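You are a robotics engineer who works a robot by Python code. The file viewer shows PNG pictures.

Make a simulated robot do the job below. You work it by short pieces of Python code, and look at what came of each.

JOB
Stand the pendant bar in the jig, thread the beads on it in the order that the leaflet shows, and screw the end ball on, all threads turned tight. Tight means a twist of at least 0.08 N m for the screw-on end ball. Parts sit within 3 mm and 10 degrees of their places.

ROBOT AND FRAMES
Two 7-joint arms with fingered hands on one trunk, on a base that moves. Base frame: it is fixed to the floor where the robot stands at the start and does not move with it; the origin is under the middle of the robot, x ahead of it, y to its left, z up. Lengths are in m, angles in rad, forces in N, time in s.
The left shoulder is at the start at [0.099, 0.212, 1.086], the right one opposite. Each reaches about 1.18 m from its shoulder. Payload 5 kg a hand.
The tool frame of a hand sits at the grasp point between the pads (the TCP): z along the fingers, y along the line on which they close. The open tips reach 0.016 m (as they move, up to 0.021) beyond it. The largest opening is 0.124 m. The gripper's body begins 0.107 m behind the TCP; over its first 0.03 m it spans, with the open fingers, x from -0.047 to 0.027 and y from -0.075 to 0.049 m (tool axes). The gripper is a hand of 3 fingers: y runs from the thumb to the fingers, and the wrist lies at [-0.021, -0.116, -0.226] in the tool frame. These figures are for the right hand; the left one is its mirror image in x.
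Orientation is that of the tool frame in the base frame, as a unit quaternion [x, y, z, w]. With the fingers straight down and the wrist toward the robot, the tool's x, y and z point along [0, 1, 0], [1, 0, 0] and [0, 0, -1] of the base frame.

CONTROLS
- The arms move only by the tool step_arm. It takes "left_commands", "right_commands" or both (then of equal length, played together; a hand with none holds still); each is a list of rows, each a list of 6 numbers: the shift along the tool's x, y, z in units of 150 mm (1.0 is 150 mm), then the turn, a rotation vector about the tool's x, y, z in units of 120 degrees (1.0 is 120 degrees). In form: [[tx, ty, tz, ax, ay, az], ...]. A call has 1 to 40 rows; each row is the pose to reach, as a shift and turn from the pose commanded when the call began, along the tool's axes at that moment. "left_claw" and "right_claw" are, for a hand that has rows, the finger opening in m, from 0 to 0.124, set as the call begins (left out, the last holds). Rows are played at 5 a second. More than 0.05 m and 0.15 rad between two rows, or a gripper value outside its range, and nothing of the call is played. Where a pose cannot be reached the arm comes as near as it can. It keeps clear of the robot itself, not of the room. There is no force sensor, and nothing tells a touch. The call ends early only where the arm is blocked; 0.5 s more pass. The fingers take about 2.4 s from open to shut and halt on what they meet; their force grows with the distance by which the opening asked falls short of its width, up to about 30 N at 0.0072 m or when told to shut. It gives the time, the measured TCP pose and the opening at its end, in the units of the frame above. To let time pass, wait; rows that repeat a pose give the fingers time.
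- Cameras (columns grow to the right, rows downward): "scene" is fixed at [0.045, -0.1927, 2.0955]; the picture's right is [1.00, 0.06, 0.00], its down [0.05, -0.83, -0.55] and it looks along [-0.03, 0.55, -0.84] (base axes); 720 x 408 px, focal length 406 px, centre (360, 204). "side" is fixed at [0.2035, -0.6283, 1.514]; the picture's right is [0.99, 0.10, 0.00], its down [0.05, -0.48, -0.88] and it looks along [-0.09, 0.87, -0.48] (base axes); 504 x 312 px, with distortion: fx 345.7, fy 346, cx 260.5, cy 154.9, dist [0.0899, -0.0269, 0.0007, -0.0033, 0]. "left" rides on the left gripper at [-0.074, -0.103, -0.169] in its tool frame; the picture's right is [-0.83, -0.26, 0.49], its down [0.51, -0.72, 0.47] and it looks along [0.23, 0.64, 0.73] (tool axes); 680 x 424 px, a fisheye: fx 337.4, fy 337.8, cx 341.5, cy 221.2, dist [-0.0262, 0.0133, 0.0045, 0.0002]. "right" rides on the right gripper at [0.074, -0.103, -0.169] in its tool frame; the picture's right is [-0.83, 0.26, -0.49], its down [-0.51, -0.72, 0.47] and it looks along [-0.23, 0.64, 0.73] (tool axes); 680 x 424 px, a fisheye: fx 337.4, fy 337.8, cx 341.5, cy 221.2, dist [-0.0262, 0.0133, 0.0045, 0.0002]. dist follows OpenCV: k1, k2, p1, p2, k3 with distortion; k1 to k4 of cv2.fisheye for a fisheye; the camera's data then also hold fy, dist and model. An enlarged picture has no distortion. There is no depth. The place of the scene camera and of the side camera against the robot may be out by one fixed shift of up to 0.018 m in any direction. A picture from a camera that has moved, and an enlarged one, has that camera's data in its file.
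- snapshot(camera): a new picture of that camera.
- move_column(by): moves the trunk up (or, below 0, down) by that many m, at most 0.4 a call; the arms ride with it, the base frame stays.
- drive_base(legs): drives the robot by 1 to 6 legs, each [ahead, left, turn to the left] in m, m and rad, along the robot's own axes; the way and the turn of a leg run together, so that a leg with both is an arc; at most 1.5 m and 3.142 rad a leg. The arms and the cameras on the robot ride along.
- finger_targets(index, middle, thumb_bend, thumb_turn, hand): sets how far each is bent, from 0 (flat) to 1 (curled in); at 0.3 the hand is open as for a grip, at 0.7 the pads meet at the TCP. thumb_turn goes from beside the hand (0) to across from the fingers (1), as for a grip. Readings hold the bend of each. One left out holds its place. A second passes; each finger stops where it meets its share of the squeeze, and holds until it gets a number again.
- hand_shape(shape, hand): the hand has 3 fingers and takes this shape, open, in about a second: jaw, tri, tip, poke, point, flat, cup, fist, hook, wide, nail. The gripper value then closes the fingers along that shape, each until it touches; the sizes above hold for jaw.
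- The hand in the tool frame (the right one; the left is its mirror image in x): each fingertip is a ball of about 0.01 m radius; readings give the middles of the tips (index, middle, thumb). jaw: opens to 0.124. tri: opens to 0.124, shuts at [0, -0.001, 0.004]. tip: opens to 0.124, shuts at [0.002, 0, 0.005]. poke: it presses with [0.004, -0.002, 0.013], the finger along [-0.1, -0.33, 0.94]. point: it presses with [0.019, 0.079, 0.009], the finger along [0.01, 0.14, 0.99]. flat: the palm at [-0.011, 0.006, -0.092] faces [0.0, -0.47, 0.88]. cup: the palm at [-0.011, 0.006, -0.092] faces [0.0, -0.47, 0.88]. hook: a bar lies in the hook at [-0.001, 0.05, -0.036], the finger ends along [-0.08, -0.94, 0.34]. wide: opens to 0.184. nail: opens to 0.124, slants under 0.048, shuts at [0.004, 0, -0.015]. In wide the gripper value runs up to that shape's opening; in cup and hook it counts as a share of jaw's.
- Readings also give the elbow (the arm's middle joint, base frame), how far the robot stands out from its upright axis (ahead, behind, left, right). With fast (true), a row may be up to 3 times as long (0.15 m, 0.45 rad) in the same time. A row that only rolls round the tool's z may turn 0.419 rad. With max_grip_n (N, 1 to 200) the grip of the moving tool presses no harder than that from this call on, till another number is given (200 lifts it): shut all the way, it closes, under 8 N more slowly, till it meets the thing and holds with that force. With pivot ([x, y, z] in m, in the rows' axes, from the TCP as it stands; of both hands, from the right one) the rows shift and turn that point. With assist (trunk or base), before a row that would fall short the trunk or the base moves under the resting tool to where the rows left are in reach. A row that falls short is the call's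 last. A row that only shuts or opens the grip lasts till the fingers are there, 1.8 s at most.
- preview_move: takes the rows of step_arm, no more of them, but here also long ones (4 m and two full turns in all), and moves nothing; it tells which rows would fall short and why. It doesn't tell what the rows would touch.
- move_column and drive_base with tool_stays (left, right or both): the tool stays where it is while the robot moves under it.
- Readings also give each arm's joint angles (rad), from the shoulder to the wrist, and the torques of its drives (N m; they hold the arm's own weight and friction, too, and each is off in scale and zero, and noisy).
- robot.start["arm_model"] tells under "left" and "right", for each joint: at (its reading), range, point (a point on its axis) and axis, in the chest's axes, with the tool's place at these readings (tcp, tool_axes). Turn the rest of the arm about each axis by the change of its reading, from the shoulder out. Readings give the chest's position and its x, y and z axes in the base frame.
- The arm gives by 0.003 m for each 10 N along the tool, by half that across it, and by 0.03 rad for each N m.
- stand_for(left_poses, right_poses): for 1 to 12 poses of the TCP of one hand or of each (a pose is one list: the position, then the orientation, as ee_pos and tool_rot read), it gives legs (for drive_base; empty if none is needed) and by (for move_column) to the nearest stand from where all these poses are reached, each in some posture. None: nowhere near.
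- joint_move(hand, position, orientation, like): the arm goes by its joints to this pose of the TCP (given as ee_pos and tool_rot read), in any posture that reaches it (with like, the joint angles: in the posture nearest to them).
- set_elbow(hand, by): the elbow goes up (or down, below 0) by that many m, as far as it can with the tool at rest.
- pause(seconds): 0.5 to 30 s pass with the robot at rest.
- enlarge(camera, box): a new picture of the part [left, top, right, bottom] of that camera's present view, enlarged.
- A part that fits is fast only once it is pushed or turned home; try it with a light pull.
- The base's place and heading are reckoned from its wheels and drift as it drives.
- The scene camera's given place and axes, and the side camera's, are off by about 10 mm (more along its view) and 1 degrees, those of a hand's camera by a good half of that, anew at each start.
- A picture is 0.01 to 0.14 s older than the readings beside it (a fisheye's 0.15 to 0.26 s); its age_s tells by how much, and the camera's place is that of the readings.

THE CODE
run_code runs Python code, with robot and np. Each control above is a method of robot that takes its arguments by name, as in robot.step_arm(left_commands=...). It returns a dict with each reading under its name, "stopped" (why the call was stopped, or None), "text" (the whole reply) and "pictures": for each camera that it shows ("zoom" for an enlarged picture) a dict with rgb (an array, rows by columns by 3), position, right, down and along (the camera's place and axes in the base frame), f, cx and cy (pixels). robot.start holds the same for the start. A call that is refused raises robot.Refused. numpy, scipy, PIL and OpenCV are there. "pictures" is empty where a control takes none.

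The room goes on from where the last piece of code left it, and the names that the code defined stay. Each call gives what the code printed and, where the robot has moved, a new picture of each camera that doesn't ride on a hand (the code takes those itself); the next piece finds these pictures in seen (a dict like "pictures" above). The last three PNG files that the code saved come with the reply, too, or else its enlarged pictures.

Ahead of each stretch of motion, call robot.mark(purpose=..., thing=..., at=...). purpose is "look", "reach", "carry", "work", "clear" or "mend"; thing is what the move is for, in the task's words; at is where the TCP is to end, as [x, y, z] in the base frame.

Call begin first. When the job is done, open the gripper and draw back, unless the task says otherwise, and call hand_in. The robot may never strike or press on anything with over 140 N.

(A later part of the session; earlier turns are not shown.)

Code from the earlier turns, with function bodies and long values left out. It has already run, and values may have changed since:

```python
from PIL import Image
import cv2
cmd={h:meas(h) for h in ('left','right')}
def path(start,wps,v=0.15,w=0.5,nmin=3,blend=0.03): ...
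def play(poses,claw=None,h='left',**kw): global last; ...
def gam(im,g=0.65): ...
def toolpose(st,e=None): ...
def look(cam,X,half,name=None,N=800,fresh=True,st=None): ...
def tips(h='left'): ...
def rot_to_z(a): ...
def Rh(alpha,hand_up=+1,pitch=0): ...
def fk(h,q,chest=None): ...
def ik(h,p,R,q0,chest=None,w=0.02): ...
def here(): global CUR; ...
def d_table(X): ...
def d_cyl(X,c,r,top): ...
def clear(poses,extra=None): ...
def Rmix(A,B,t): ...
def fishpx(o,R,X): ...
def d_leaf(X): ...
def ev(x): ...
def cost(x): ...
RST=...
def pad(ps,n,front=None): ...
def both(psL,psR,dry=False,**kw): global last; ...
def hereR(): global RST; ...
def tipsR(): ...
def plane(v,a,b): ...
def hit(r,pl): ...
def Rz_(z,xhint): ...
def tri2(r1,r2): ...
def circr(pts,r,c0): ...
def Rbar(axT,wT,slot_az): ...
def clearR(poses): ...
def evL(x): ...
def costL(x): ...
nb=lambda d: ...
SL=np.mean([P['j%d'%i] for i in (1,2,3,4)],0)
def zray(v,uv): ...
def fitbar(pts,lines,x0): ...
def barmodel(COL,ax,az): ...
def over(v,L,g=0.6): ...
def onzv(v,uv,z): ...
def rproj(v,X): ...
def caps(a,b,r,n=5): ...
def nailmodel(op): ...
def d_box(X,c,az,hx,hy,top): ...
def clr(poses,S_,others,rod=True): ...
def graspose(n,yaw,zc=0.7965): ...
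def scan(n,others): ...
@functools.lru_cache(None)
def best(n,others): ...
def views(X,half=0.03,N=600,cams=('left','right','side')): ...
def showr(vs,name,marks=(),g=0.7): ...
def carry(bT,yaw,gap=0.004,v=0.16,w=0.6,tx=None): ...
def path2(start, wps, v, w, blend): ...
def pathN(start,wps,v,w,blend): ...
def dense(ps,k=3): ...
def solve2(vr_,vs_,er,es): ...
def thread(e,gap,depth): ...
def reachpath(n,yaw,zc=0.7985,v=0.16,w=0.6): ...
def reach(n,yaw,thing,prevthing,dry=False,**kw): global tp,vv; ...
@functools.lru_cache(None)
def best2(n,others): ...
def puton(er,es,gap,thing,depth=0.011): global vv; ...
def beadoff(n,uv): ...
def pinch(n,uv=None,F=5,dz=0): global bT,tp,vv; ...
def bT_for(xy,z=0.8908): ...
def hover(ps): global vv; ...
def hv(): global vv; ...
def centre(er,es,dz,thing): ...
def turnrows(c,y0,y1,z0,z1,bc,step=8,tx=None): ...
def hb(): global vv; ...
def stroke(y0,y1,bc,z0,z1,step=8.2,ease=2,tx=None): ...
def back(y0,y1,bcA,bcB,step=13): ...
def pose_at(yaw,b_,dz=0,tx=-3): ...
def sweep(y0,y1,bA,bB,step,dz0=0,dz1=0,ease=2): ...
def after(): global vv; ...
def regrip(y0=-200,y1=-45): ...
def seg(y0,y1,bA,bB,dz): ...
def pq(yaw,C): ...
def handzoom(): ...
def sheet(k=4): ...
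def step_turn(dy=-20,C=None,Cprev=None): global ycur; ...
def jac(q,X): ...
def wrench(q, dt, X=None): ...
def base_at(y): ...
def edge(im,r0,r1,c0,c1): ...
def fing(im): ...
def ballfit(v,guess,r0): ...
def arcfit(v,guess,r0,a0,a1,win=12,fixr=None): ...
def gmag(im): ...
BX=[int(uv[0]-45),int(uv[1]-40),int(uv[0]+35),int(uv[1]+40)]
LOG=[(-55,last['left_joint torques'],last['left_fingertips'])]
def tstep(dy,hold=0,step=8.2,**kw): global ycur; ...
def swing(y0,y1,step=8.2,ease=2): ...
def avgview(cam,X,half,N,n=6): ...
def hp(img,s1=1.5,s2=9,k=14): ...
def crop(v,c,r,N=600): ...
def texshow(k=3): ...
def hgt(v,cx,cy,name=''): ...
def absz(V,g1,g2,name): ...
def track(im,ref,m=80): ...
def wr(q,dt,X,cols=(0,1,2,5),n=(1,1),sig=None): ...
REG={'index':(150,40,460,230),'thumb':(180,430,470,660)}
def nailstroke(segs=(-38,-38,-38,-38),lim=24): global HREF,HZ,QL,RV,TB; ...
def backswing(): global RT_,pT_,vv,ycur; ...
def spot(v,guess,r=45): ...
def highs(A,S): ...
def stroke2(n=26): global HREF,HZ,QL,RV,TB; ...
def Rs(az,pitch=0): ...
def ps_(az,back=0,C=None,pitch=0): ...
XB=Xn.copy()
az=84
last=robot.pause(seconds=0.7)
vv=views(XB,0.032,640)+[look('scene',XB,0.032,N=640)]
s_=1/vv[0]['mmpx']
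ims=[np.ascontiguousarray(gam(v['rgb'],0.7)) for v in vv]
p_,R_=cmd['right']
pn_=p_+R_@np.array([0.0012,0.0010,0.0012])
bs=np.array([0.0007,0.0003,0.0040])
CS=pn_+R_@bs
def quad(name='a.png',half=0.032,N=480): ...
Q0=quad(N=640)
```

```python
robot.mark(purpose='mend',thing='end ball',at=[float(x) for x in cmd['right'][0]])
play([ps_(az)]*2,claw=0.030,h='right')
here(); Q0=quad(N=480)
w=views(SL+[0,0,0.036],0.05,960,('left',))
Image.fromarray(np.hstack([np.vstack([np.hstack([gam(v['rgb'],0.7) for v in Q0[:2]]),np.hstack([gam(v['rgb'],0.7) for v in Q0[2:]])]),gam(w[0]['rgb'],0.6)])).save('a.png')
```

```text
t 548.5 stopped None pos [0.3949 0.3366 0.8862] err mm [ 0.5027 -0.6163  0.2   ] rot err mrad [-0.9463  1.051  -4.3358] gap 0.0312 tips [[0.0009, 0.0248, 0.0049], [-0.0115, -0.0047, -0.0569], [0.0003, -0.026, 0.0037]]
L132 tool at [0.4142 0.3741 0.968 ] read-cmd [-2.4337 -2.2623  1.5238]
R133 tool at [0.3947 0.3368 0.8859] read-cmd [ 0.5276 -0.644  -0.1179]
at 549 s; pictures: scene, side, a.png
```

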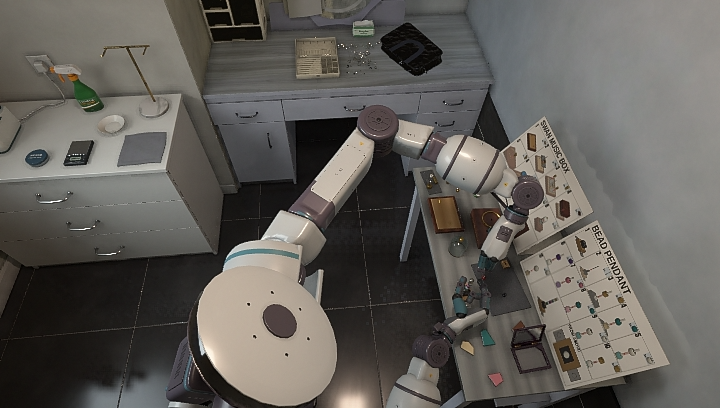

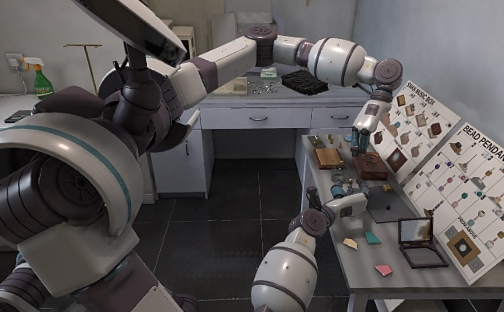

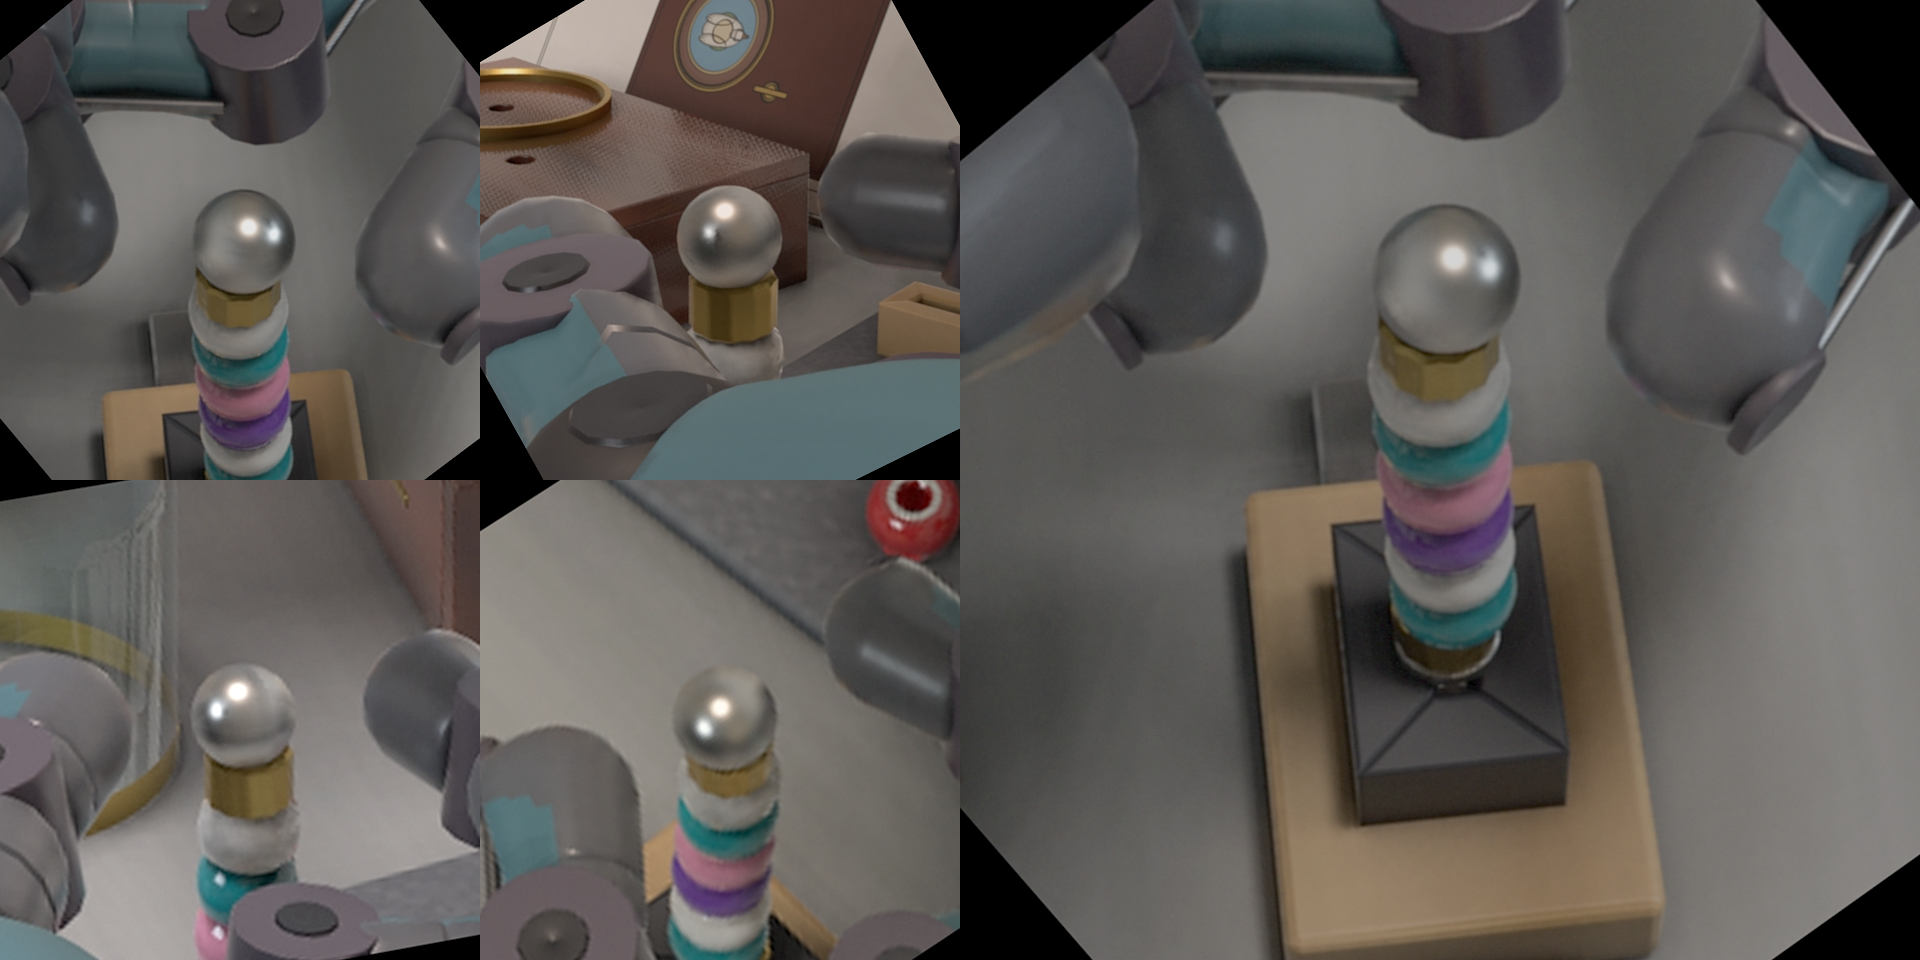

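```python
names=['H0','H7','H13','H19','H4','H14','H15','Ha','Hb','H6','H26','Hn']
ims=[]
for n in names:
    im=np.ascontiguousarray(cv2.resize(gam(globals()[n],0.6),(480,480))); cv2.putText(im,n,(10,30),cv2.FONT_HERSHEY_SIMPLEX,1,(255,255,0),2); ims.append(im)
Image.fromarray(np.vstack([np.hstack(ims[k:k+4]) for k in (0,4,8)])).save('a.png')
print(len(LOG))
for l in LOG: print(l[0],l[1],l[2] if len(l)>2 else '')
```

```text
41
-55 [17.08, -5.44, 16.09, 0.02, 0.78, -0.45, 0.56] [[-0.0057, 0.0114, -0.0144], [0.0133, -0.0033, -0.0707], [-0.0039, -0.0149, -0.016]]
-71 [17.44, -4.51, 14.71, -0.32, 1.11, -0.03, 0.64] [[-0.0057, 0.0114, -0.0144], [0.0133, -0.0033, -0.0707], [-0.0036, -0.0157, -0.0171]]
-103 [20.79, -3.77, 14.16, -1.39, 0.88, 0.29, 0.49] [[-0.0054, 0.0111, -0.0139], [0.0133, -0.0033, -0.0707], [-0.0036, -0.0157, -0.0171]]
-143 [24.77, -1.88, 14.03, -1.37, 0.96, 0.83, 0.59] [[-0.0058, 0.0109, -0.0154], [0.0133, -0.0033, -0.0707], [-0.0036, -0.0157, -0.0171]]
-173 [27.2, -2.72, 14.52, -1.24, 0.8, 1.02, 0.56] [[-0.0058, 0.0109, -0.0154], [0.0133, -0.0033, -0.0707], [-0.0036, -0.0157, -0.0171]]
-197 [27.09, -2.76, 15.27, -2.39, 0.63, 1.25, 0.59] [[-0.0048, 0.0115, -0.0141], [0.0133, -0.0033, -0.0707], [-0.0036, -0.0157, -0.0171]]
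-79 [18.44, -4.47, 13.94, -0.83, 0.92, -0.04, 0.57] [[-0.006, 0.0107, -0.0137], [0.0137, -0.002, -0.0708], [-0.0033, -0.0151, -0.0172]]
-95 [19.55, -3.21, 13.16, -1.47, 0.78, 0.43, 0.47] [[-0.0088, 0.0102, -0.0132], [0.0137, -0.002, -0.0708], [-0.0032, -0.0154, -0.0162]]
-127 [22.09, -3.21, 15.13, -1.73, 0.91, 0.73, 0.55] [[-0.008, 0.0106, -0.0146], [0.0137, -0.002, -0.0708], [-0.0055, -0.0154, -0.0163]]
-135 [24.01, -2.35, 13.4, -2.1, 0.65, 0.74, 0.55] [[-0.008, 0.0106, -0.0146], [0.0137, -0.002, -0.0708], [-0.0058, -0.0162, -0.0158]]
-143 [24.59, -3.08, 13.64, -2.08, 0.66, 0.76, 0.6] [[-0.008, 0.0106, -0.0146], [0.0137, -0.002, -0.0708], [-0.0058, -0.0162, -0.0158]]
-151 [25.48, -2.02, 13.73, -1.86, 0.64, 0.88, 0.59] [[-0.008, 0.0106, -0.0146], [0.0137, -0.002, -0.0708], [-0.0058, -0.0162, -0.0158]]
-159 [25.59, -1.7, 13.3, -1.68, 0.71, 0.77, 0.4] [[-0.008, 0.0106, -0.0146], [0.0137, -0.002, -0.0708], [-0.0058, -0.0162, -0.0158]]
-167 [24.88, -2.73, 13.46, -1.61, 0.7, 0.86, 0.49] [[-0.008, 0.0106, -0.0146], [0.0137, -0.002, -0.0708], [-0.0058, -0.0162, -0.0158]]
-175 [25.95, -2.61, 13.53, -1.3, 0.43, 0.89, 0.46] [[-0.008, 0.0106, -0.0146], [0.0137, -0.002, -0.0708], [-0.0058, -0.0162, -0.0158]]
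-183 [27.14, -2.89, 14.93, -2.18, 0.5, 1.07, 0.59] [[-0.008, 0.0106, -0.0146], [0.0137, -0.002, -0.0708], [-0.0058, -0.0162, -0.0158]]
-191 [27.29, -2.4, 13.91, -1.72, 0.35, 0.92, 0.6] [[-0.0081, 0.0108, -0.013], [0.0137, -0.002, -0.0708], [-0.005, -0.0155, -0.0163]]
-199 [26.84, -2.83, 13.65, -1.97, 0.36, 1.04, 0.48] [[-0.0081, 0.0108, -0.013], [0.0137, -0.002, -0.0708], [-0.005, -0.0155, -0.0163]]
-63 [17.84, -5.61, 14.82, -0.03, 0.76, -0.1, 0.57] [[-0.0059, 0.01, -0.0147], [0.0123, -0.0035, -0.0703], [-0.0025, -0.0159, -0.0157]]
-79 [18.62, -4.72, 14.88, -0.42, 1.15, 0.22, 0.55] [[-0.0059, 0.01, -0.0147], [0.0123, -0.0035, -0.0703], [-0.0033, -0.0156, -0.0165]]
-95 [20.54, -4.4, 14.48, -0.68, 1.09, 0.44, 0.5] [[-0.0059, 0.01, -0.0147], [0.0123, -0.0035, -0.0703], [-0.0033, -0.0156, -0.0165]]
-119 [23.15, -3.37, 14.15, -1.1, 1.18, 0.64, 0.57] [[-0.0059, 0.01, -0.0147], [0.0123, -0.0035, -0.0703], [-0.0033, -0.0156, -0.0165]]
-143 [26.21, -3.37, 15.01, -1.78, 1.04, 0.93, 0.52] [[-0.0059, 0.01, -0.0147], [0.0123, -0.0035, -0.0703], [-0.0033, -0.0156, -0.0165]]
-167 [26.97, -2.19, 15.05, -1.79, 0.97, 1.16, 0.55] [[-0.0059, 0.01, -0.0147], [0.0123, -0.0035, -0.0703], [-0.0033, -0.0156, -0.0165]]
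-199 [28.25, -2.9, 14.44, -1.99, 0.56, 1.3, 0.5] [[-0.0059, 0.01, -0.0147], [0.0123, -0.0035, -0.0703], [-0.0033, -0.0156, -0.0165]]
-85 [21.04, -5.34, 16.19, -0.65, 1.28, -0.19, 0.42] [[-0.0056, 0.0104, -0.0144], [0.0123, -0.0028, -0.07], [-0.0037, -0.0156, -0.0156]]
-108 [21.59, -4.53, 14.82, -0.71, 1.45, 0.36, 0.49] [[-0.0056, 0.0104, -0.0144], [0.0123, -0.0028, -0.07], [-0.0037, -0.0156, -0.0156]]
-131 [24.68, -3.75, 15.55, -1.9, 1.56, 0.58, 0.52] [[-0.0056, 0.0104, -0.0144], [0.0123, -0.0028, -0.07], [-0.0037, -0.0165, -0.0156]]
-154 [28.54, -2.85, 15.57, -1.23, 1.35, 0.99, 0.56] [[-0.0057, 0.0095, -0.0137], [0.0123, -0.0028, -0.07], [-0.0037, -0.0165, -0.0156]]
-177 [26.95, -3.14, 14.0, -2.34, 0.91, 1.15, 0.42] [[-0.0059, 0.0102, -0.0155], [0.0118, -0.0033, -0.0703], [-0.0037, -0.0165, -0.0156]]
-199 [27.75, -3.08, 14.55, -1.5, 0.62, 1.19, 0.51] [[-0.0059, 0.0102, -0.0155], [0.0118, -0.0033, -0.0703], [-0.0037, -0.0165, -0.0156]]
-85 [20.75, -4.98, 15.81, -0.62, 1.34, 0.11, 0.54] [[-0.0062, 0.0115, -0.014], [0.0119, -0.0031, -0.071], [-0.0048, -0.015, -0.0163]]
-123 [23.66, -2.52, 13.97, -1.39, 1.19, 0.67, 0.49] [[-0.0062, 0.0115, -0.014], [0.0119, -0.0031, -0.071], [-0.0048, -0.015, -0.0163]]
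-161 [26.08, -2.4, 13.99, -1.17, 0.67, 0.71, 0.39] [[-0.0062, 0.0115, -0.014], [0.0119, -0.0031, -0.071], [-0.0035, -0.0151, -0.0155]]
-199 [27.12, -2.72, 14.32, -2.35, 0.37, 1.16, 0.45] [[-0.0062, 0.0115, -0.014], [0.0119, -0.0031, -0.071], [-0.0035, -0.0151, -0.0155]]
-123 [24.17, -3.86, 16.01, -1.72, 1.49, 0.5, 0.48] [[-0.0057, 0.009, -0.0135], [0.0133, -0.0017, -0.0705], [-0.0057, -0.0162, -0.0162]]
-199 [28.56, -2.49, 14.33, -2.26, -0.17, 1.32, 0.63] [[-0.0057, 0.009, -0.0135], [0.0133, -0.0017, -0.0705], [-0.0067, -0.0164, -0.016]]
-123 [22.59, -2.65, 13.52, -1.54, 0.98, 0.76, 0.45] [[-0.0062, 0.0104, -0.0144], [0.0129, -0.0034, -0.0718], [-0.0066, -0.015, -0.0154]]
-199 [28.73, -3.21, 15.14, -3.79, -1.18, 0.41, 0.5] [[-0.0071, 0.0062, -0.0162], [0.0129, -0.0034, -0.0718], [-0.0015, -0.0075, -0.0188]]
-92 [20.54, -5.04, 15.07, -0.77, 1.0, -0.2, 0.34] [[-0.0056, 0.0117, -0.0129], [0.0123, -0.0032, -0.0714], [-0.0061, -0.0146, -0.0162]]
-114 [22.95, -4.26, 16.24, -0.44, 1.7, 1.15, 0.68] [[-0.006, 0.0104, -0.0136], [0.0123, -0.0032, -0.0714], [-0.0081, -0.0154, -0.0154]]
at 549 s; pictures: a.png
```

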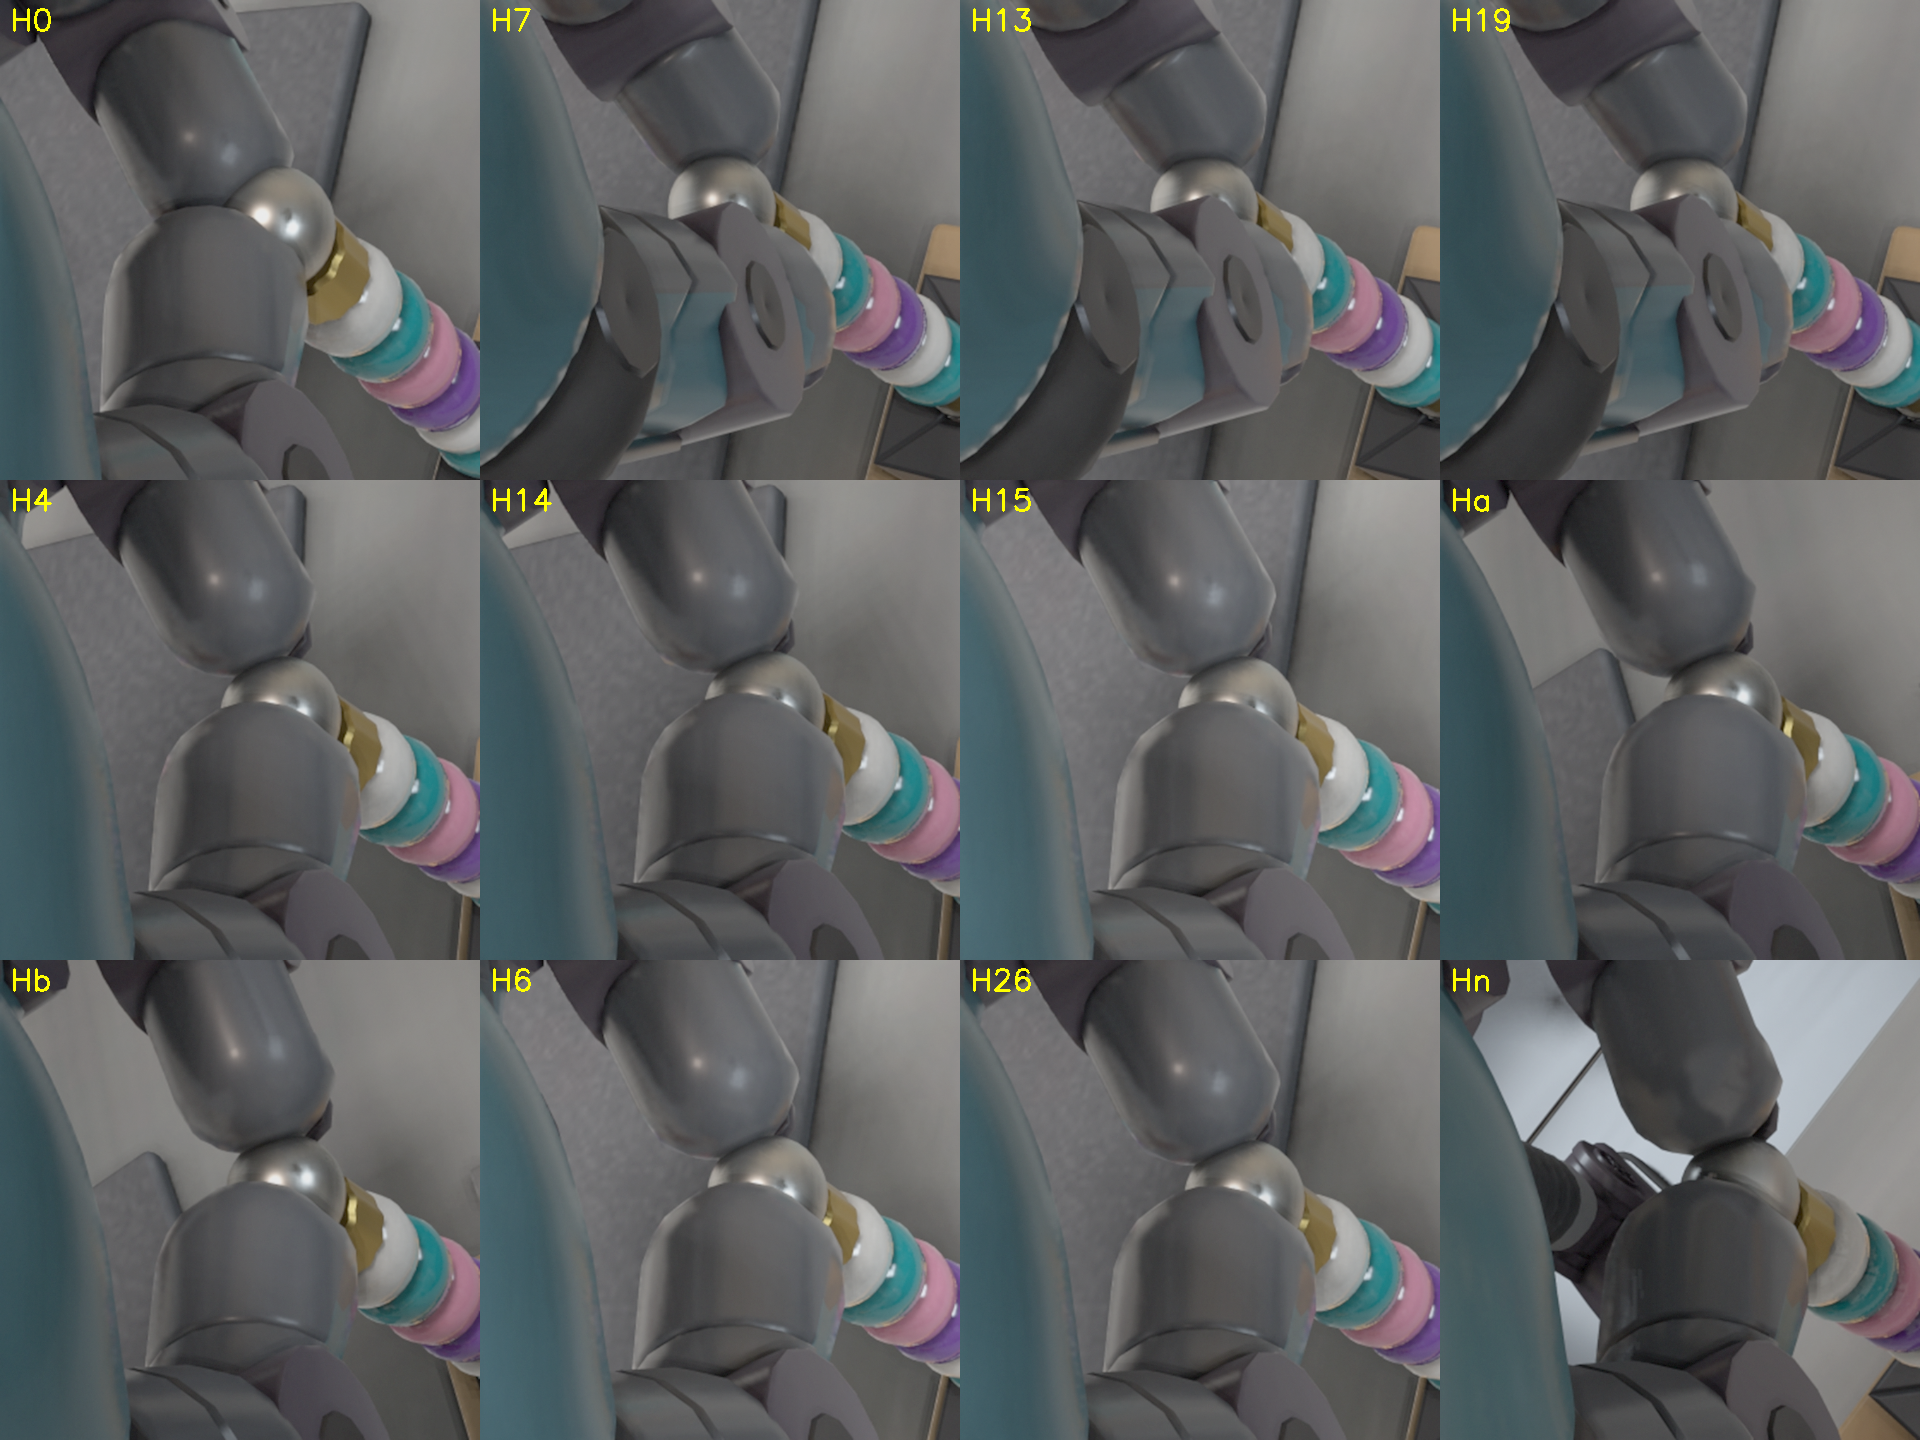

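```python
bs=np.array([0.0033,-0.0015,-0.0085]); CS=XB-np.array([0.0003,-0.0004,-0.0001])
tg=ps_(az); robot.mark(purpose='reach',thing='end ball',at=[float(x) for x in tg[0]])
last=robot.hand_shape(shape='nail',hand='right'); print(last['right_fingertips'])
pth=path(cmd['right'],[tg],v=0.012,nmin=8); print(len(pth))
play(pth+[tg]*5,claw=0.030,h='right')
here(); Q0=quad(N=640); tp=tipsR(); p_,R_=toolpose(RST); print('ball in tool',(R_.T@(XB-p_)*1000).round(1))
Image.fromarray(np.vstack([np.hstack([gam(v['rgb'],0.7) for v in Q0[:2]]),np.hstack([gam(v['rgb'],0.7) for v in Q0[2:]])])).save('a.png')
```

```text
[[0.0002, 0.0677, 0.0038], [-0.0115, -0.0047, -0.0569], [0.0006, -0.0718, 0.0016]]
8
t 554.5 stopped None pos [0.3965 0.3491 0.8833] err mm [ 0.2462 -0.9377  0.087 ] rot err mrad [-0.9463  1.051  -4.3358] gap 0.0304 tips [[0.0036, 0.0253, -0.0144], [-0.0118, -0.0044, -0.0559], [0.0036, -0.0266, -0.0153]]
L134 tool at [0.4141 0.3741 0.968 ] read-cmd [-2.4389 -2.3127  1.5233]
R135 tool at [0.3965 0.3494 0.8834] read-cmd [ 0.3913 -0.9038  0.238 ]
ball in tool [ 3.  -1.4 -8.3]
at 555 s; pictures: scene, side, a.png
```

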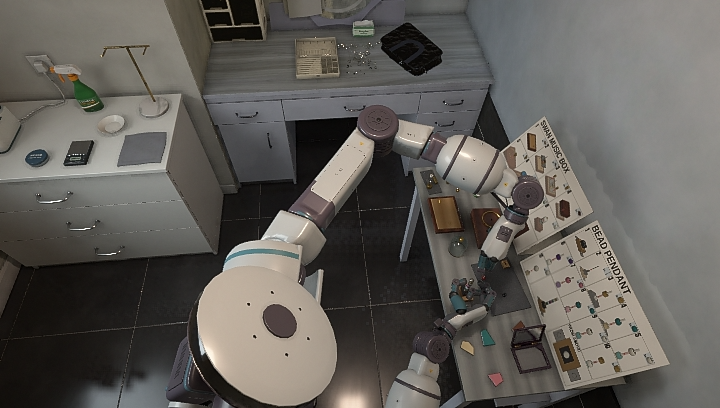

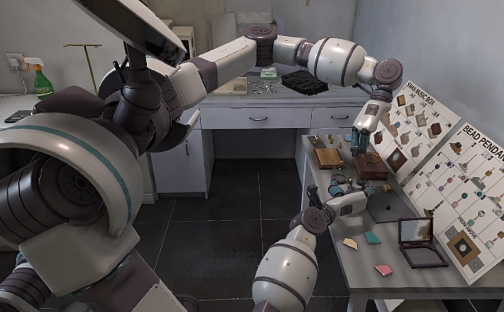

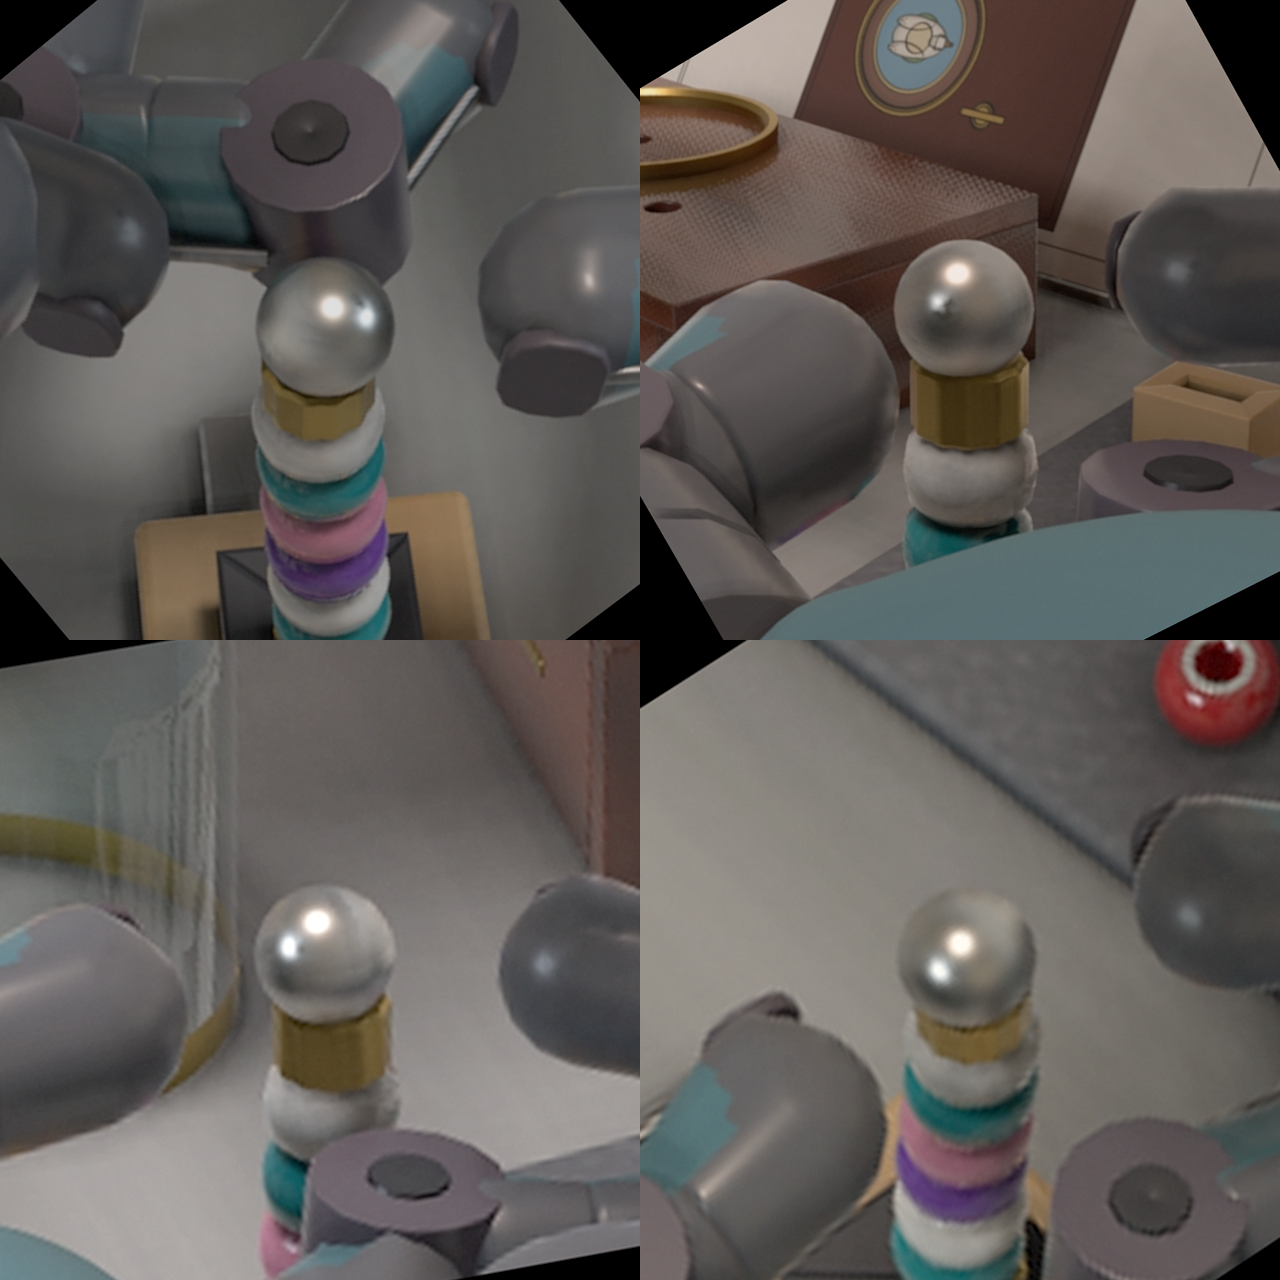

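```python
robot.mark(purpose='work',thing='end ball',at=[float(x) for x in ps_(30)[0]])
play([ps_(az)]*2,claw=0.0,h='right',max_grip_n=6)
Q1=quad(N=480,half=0.028)
if last['right_finger_gap']>0.003:
    play([ps_(az)]*5,claw=0.0,h='right',max_grip_n=28)
print(last['right_joint torques'])
Q2=quad(N=480,half=0.028)
Image.fromarray(np.vstack([np.hstack([gam(v['rgb'],0.7) for v in Q]) for Q in (Q1,Q2)])).save('a.png')
```

```text
t 556.6 stopped None pos [0.3966 0.3491 0.8832] err mm [ 0.3462 -0.9377 -0.013 ] rot err mrad [-0.9463  1.051  -4.3358] gap 0.0026 tips [[0.0053, 0.0109, -0.013], [-0.0121, -0.0052, -0.0645], [0.0031, -0.0167, -0.0165]]
R136 tool at [0.3966 0.3494 0.8833] read-cmd [ 0.4515 -0.911   0.1392]
[22.52, -9.85, 6.93, 8.91, -0.69, 1.06, -0.2]
R137 tool at [0.3965 0.3494 0.8833] read-cmd [ 0.4413 -0.9038  0.188 ]
at 557 s; pictures: scene, side, a.png
```

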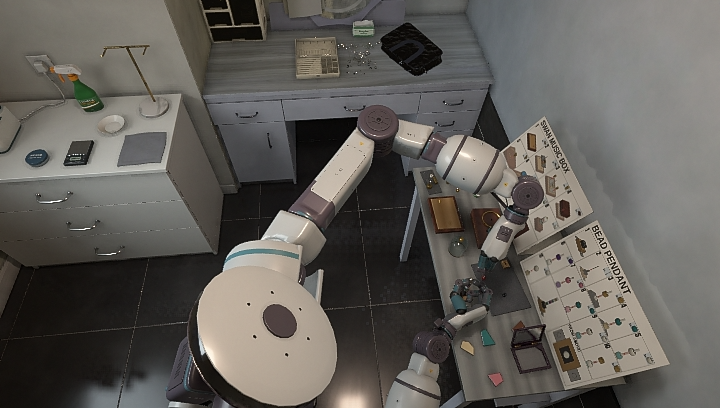

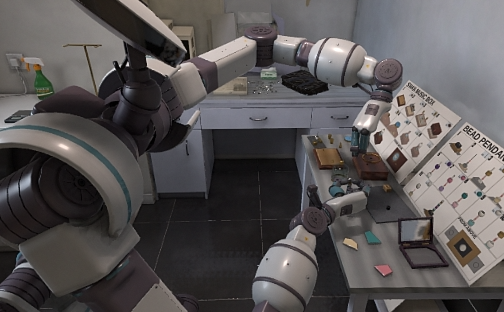

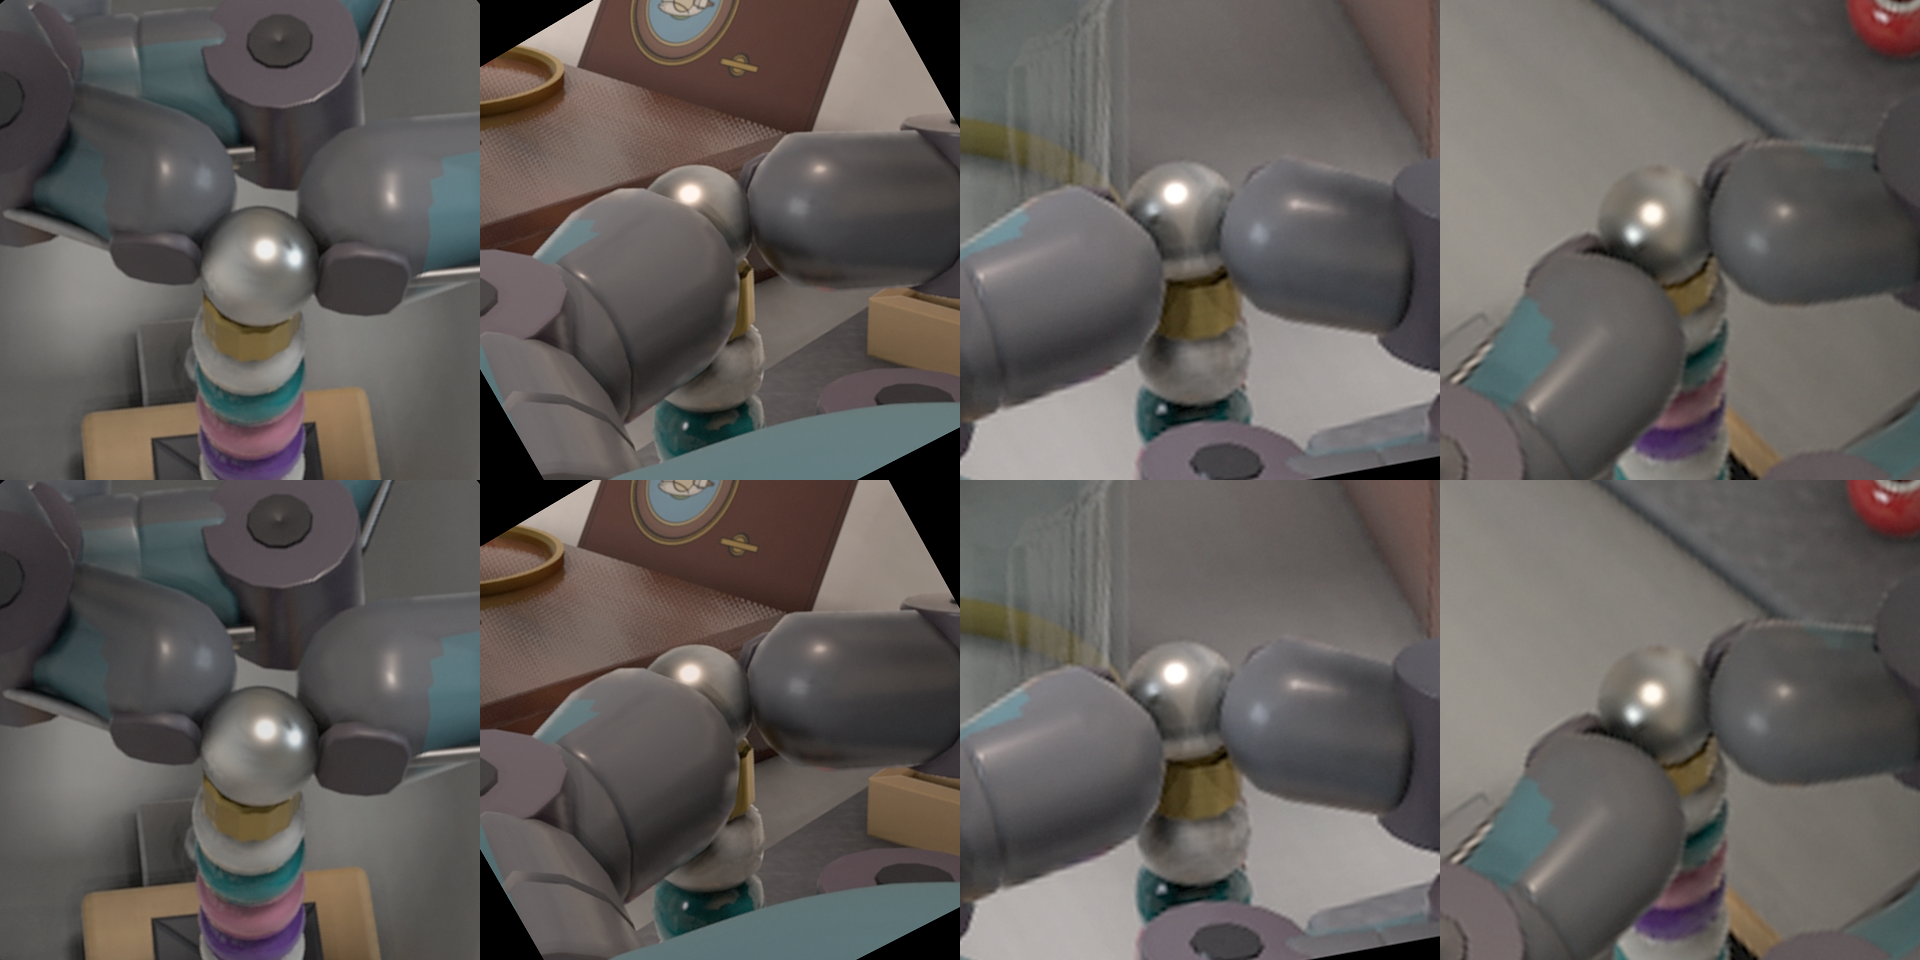

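```python
print(BX,REG)
def rzoom(): return np.ascontiguousarray(robot.enlarge(camera='right',box=[683-BX[2],BX[1],683-BX[0],BX[3]])['pictures']['zoom']['rgb'][:,::-1])
Z0=rzoom()
play([ps_(az)]*5,claw=0.0,h='right',max_grip_n=30); print(last['right_joint torques'])
Z1=rzoom(); print('30N vs 6N',track(Z1,Z0)); Q2=quad(N=480,half=0.028); ZZ=[Z0,Z1]; QQ=[Q2]
def sturn(d,step=8.0,**kw):
    global az
    n_=int(np.ceil(abs(d)/step))
    play([ps_(az+d*(k+1)/n_) for k in range(n_)],h='right',**kw); az+=d
    ZZ.append(rzoom()); print('  az',az,last['right_joint torques'],track(ZZ[-1],Z1)); QQ.append(quad(N=480,half=0.028))
def qsheet(k=3):
    rows=[np.hstack([gam(Q[0]['rgb'],0.7),gam(Q[2]['rgb'],0.7),gam(Q[3]['rgb'],0.7),cv2.resize(gam(z,0.7),(480,480))]) for Q,z in zip(QQ[-k:],ZZ[-k:])]
    Image.fromarray(np.vstack(rows)).save('a.png')
if last['right_finger_gap']>0.0008: sturn(-24)
qsheet(2)
```

```text
[289, 243, 369, 323] {'index': (150, 40, 460, 230), 'thumb': (180, 430, 470, 660)}
t 558.0 stopped None pos [0.3966 0.3491 0.8834] err mm [ 0.3462 -0.9377  0.187 ] rot err mrad [-0.9463  1.051  -4.3358] gap 0.0011 tips [[0.0053, 0.0109, -0.013], [-0.0119, -0.0017, -0.0716], [0.004, -0.0168, -0.0146]]
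[22.22, -10.41, 7.05, 8.99, -0.59, 1.18, -0.23]
30N vs 6N {'index': (-1.7, 2.0), 'thumb': (0.5, 0.9)}
R138 tool at [0.3965 0.3494 0.8834] read-cmd [ 0.446  -0.9021  0.2992]
t 559.3 stopped None pos [0.401  0.3492 0.8829] err mm [ 1.5775  0.8478 -0.313 ] rot err mrad [ 0.     -0.      1.6209] gap 0.0007 tips [[0.006, 0.0113, -0.0116], [-0.0119, -0.0017, -0.0716], [0.0027, -0.0149, -0.0171]]
  az 60 [17.74, -15.89, 4.39, 10.8, -1.18, 0.93, 0.0] {'index': (1.9, -1.7), 'thumb': (-14.7, -20.1)}
R139 tool at [0.4001 0.3489 0.8829] read-cmd [ 1.0434  0.7553 -0.4573]
at 559 s; pictures: scene, side, a.png
```

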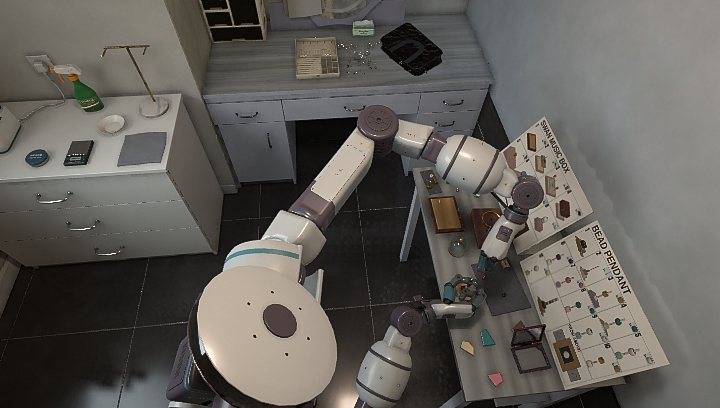

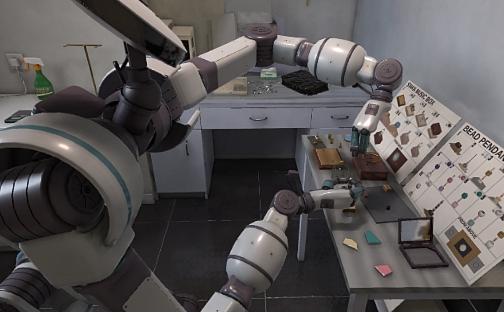

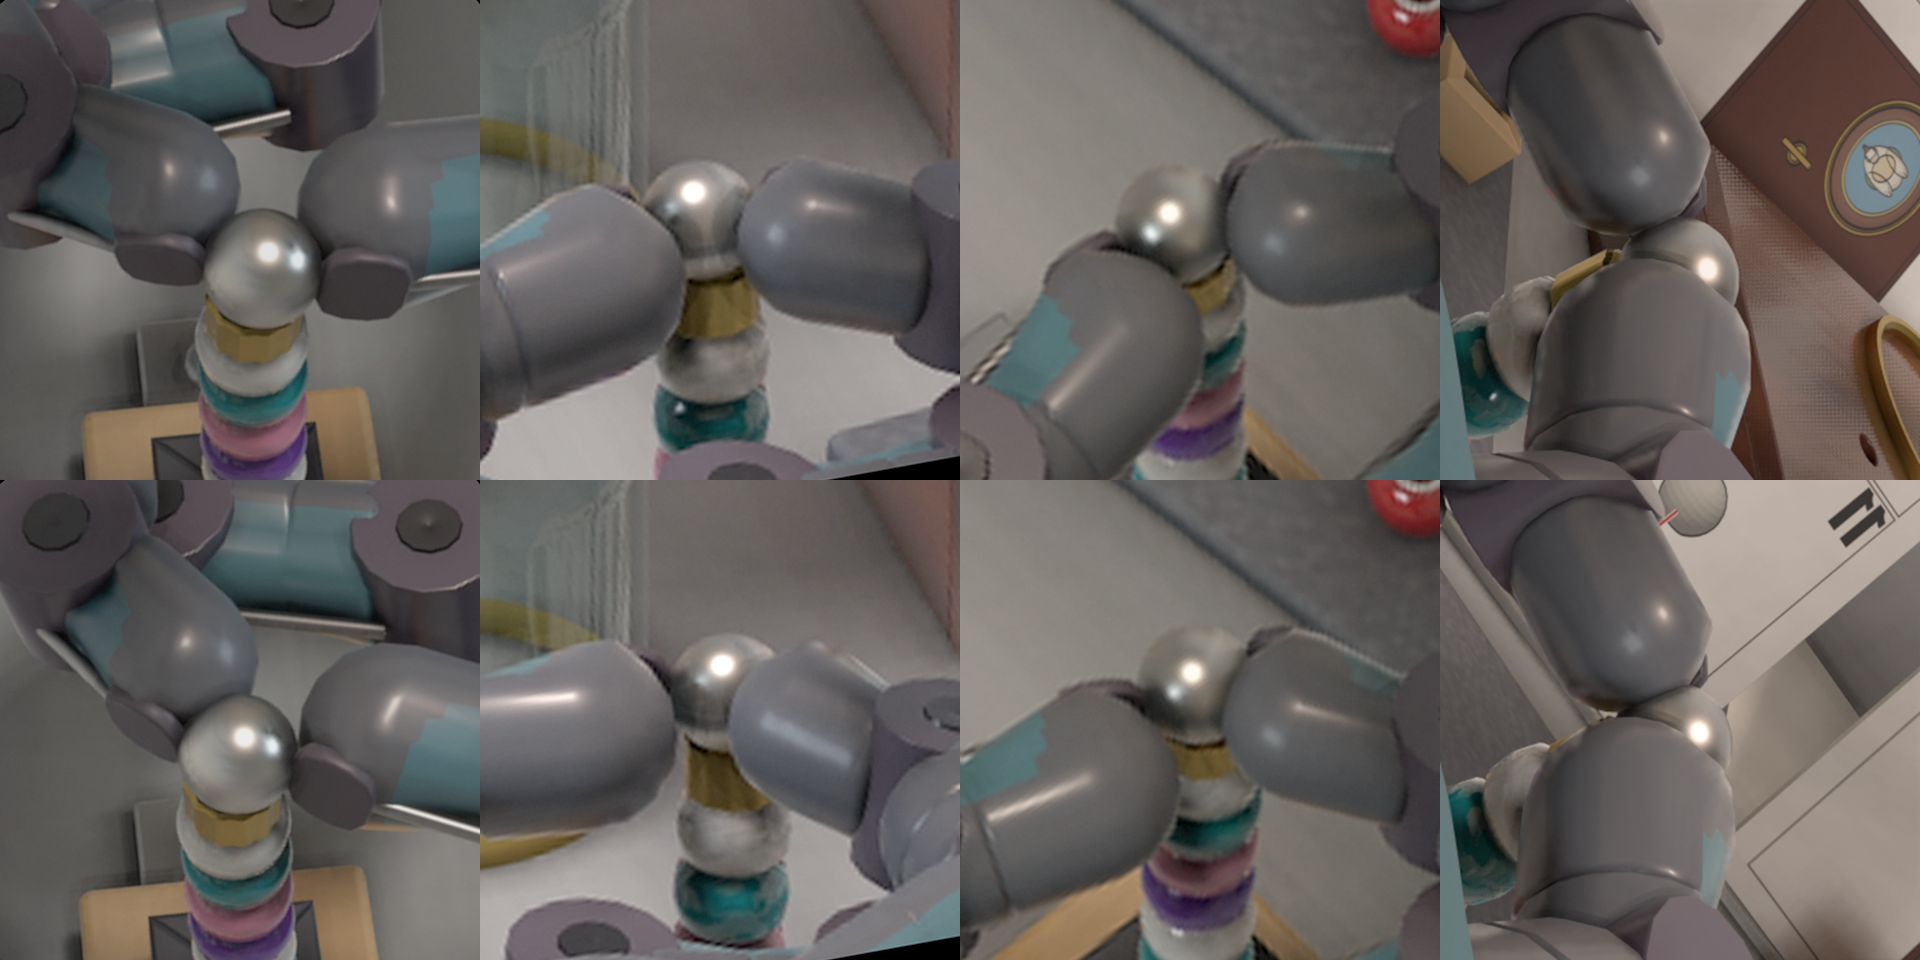

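```python
sturn(-24)
SR=[(last['clock'],last['right_joint angles'],last['right_joint torques'],track(ZZ[-1],Z1))]
qsheet(3)
```

```text
t 560.4 stopped None pos [0.4024 0.3465 0.8842] err mm [0.7682 0.9763 0.987 ] rot err mrad [0.     0.     4.4492] gap 0.0 tips [[0.0072, 0.0027, -0.017], [-0.0119, -0.0017, -0.0716], [0.0032, -0.0096, -0.0192]]
  az 36 [16.74, -19.2, 3.41, 9.7, -1.31, 0.86, -0.19] {'index': (9.6, 34.5), 'thumb': (-50.4, -80.0)}
R140 tool at [0.4023 0.3456 0.8838] read-cmd [0.9455 0.0977 0.9316]
at 562 s; pictures: scene, side, a.png
```

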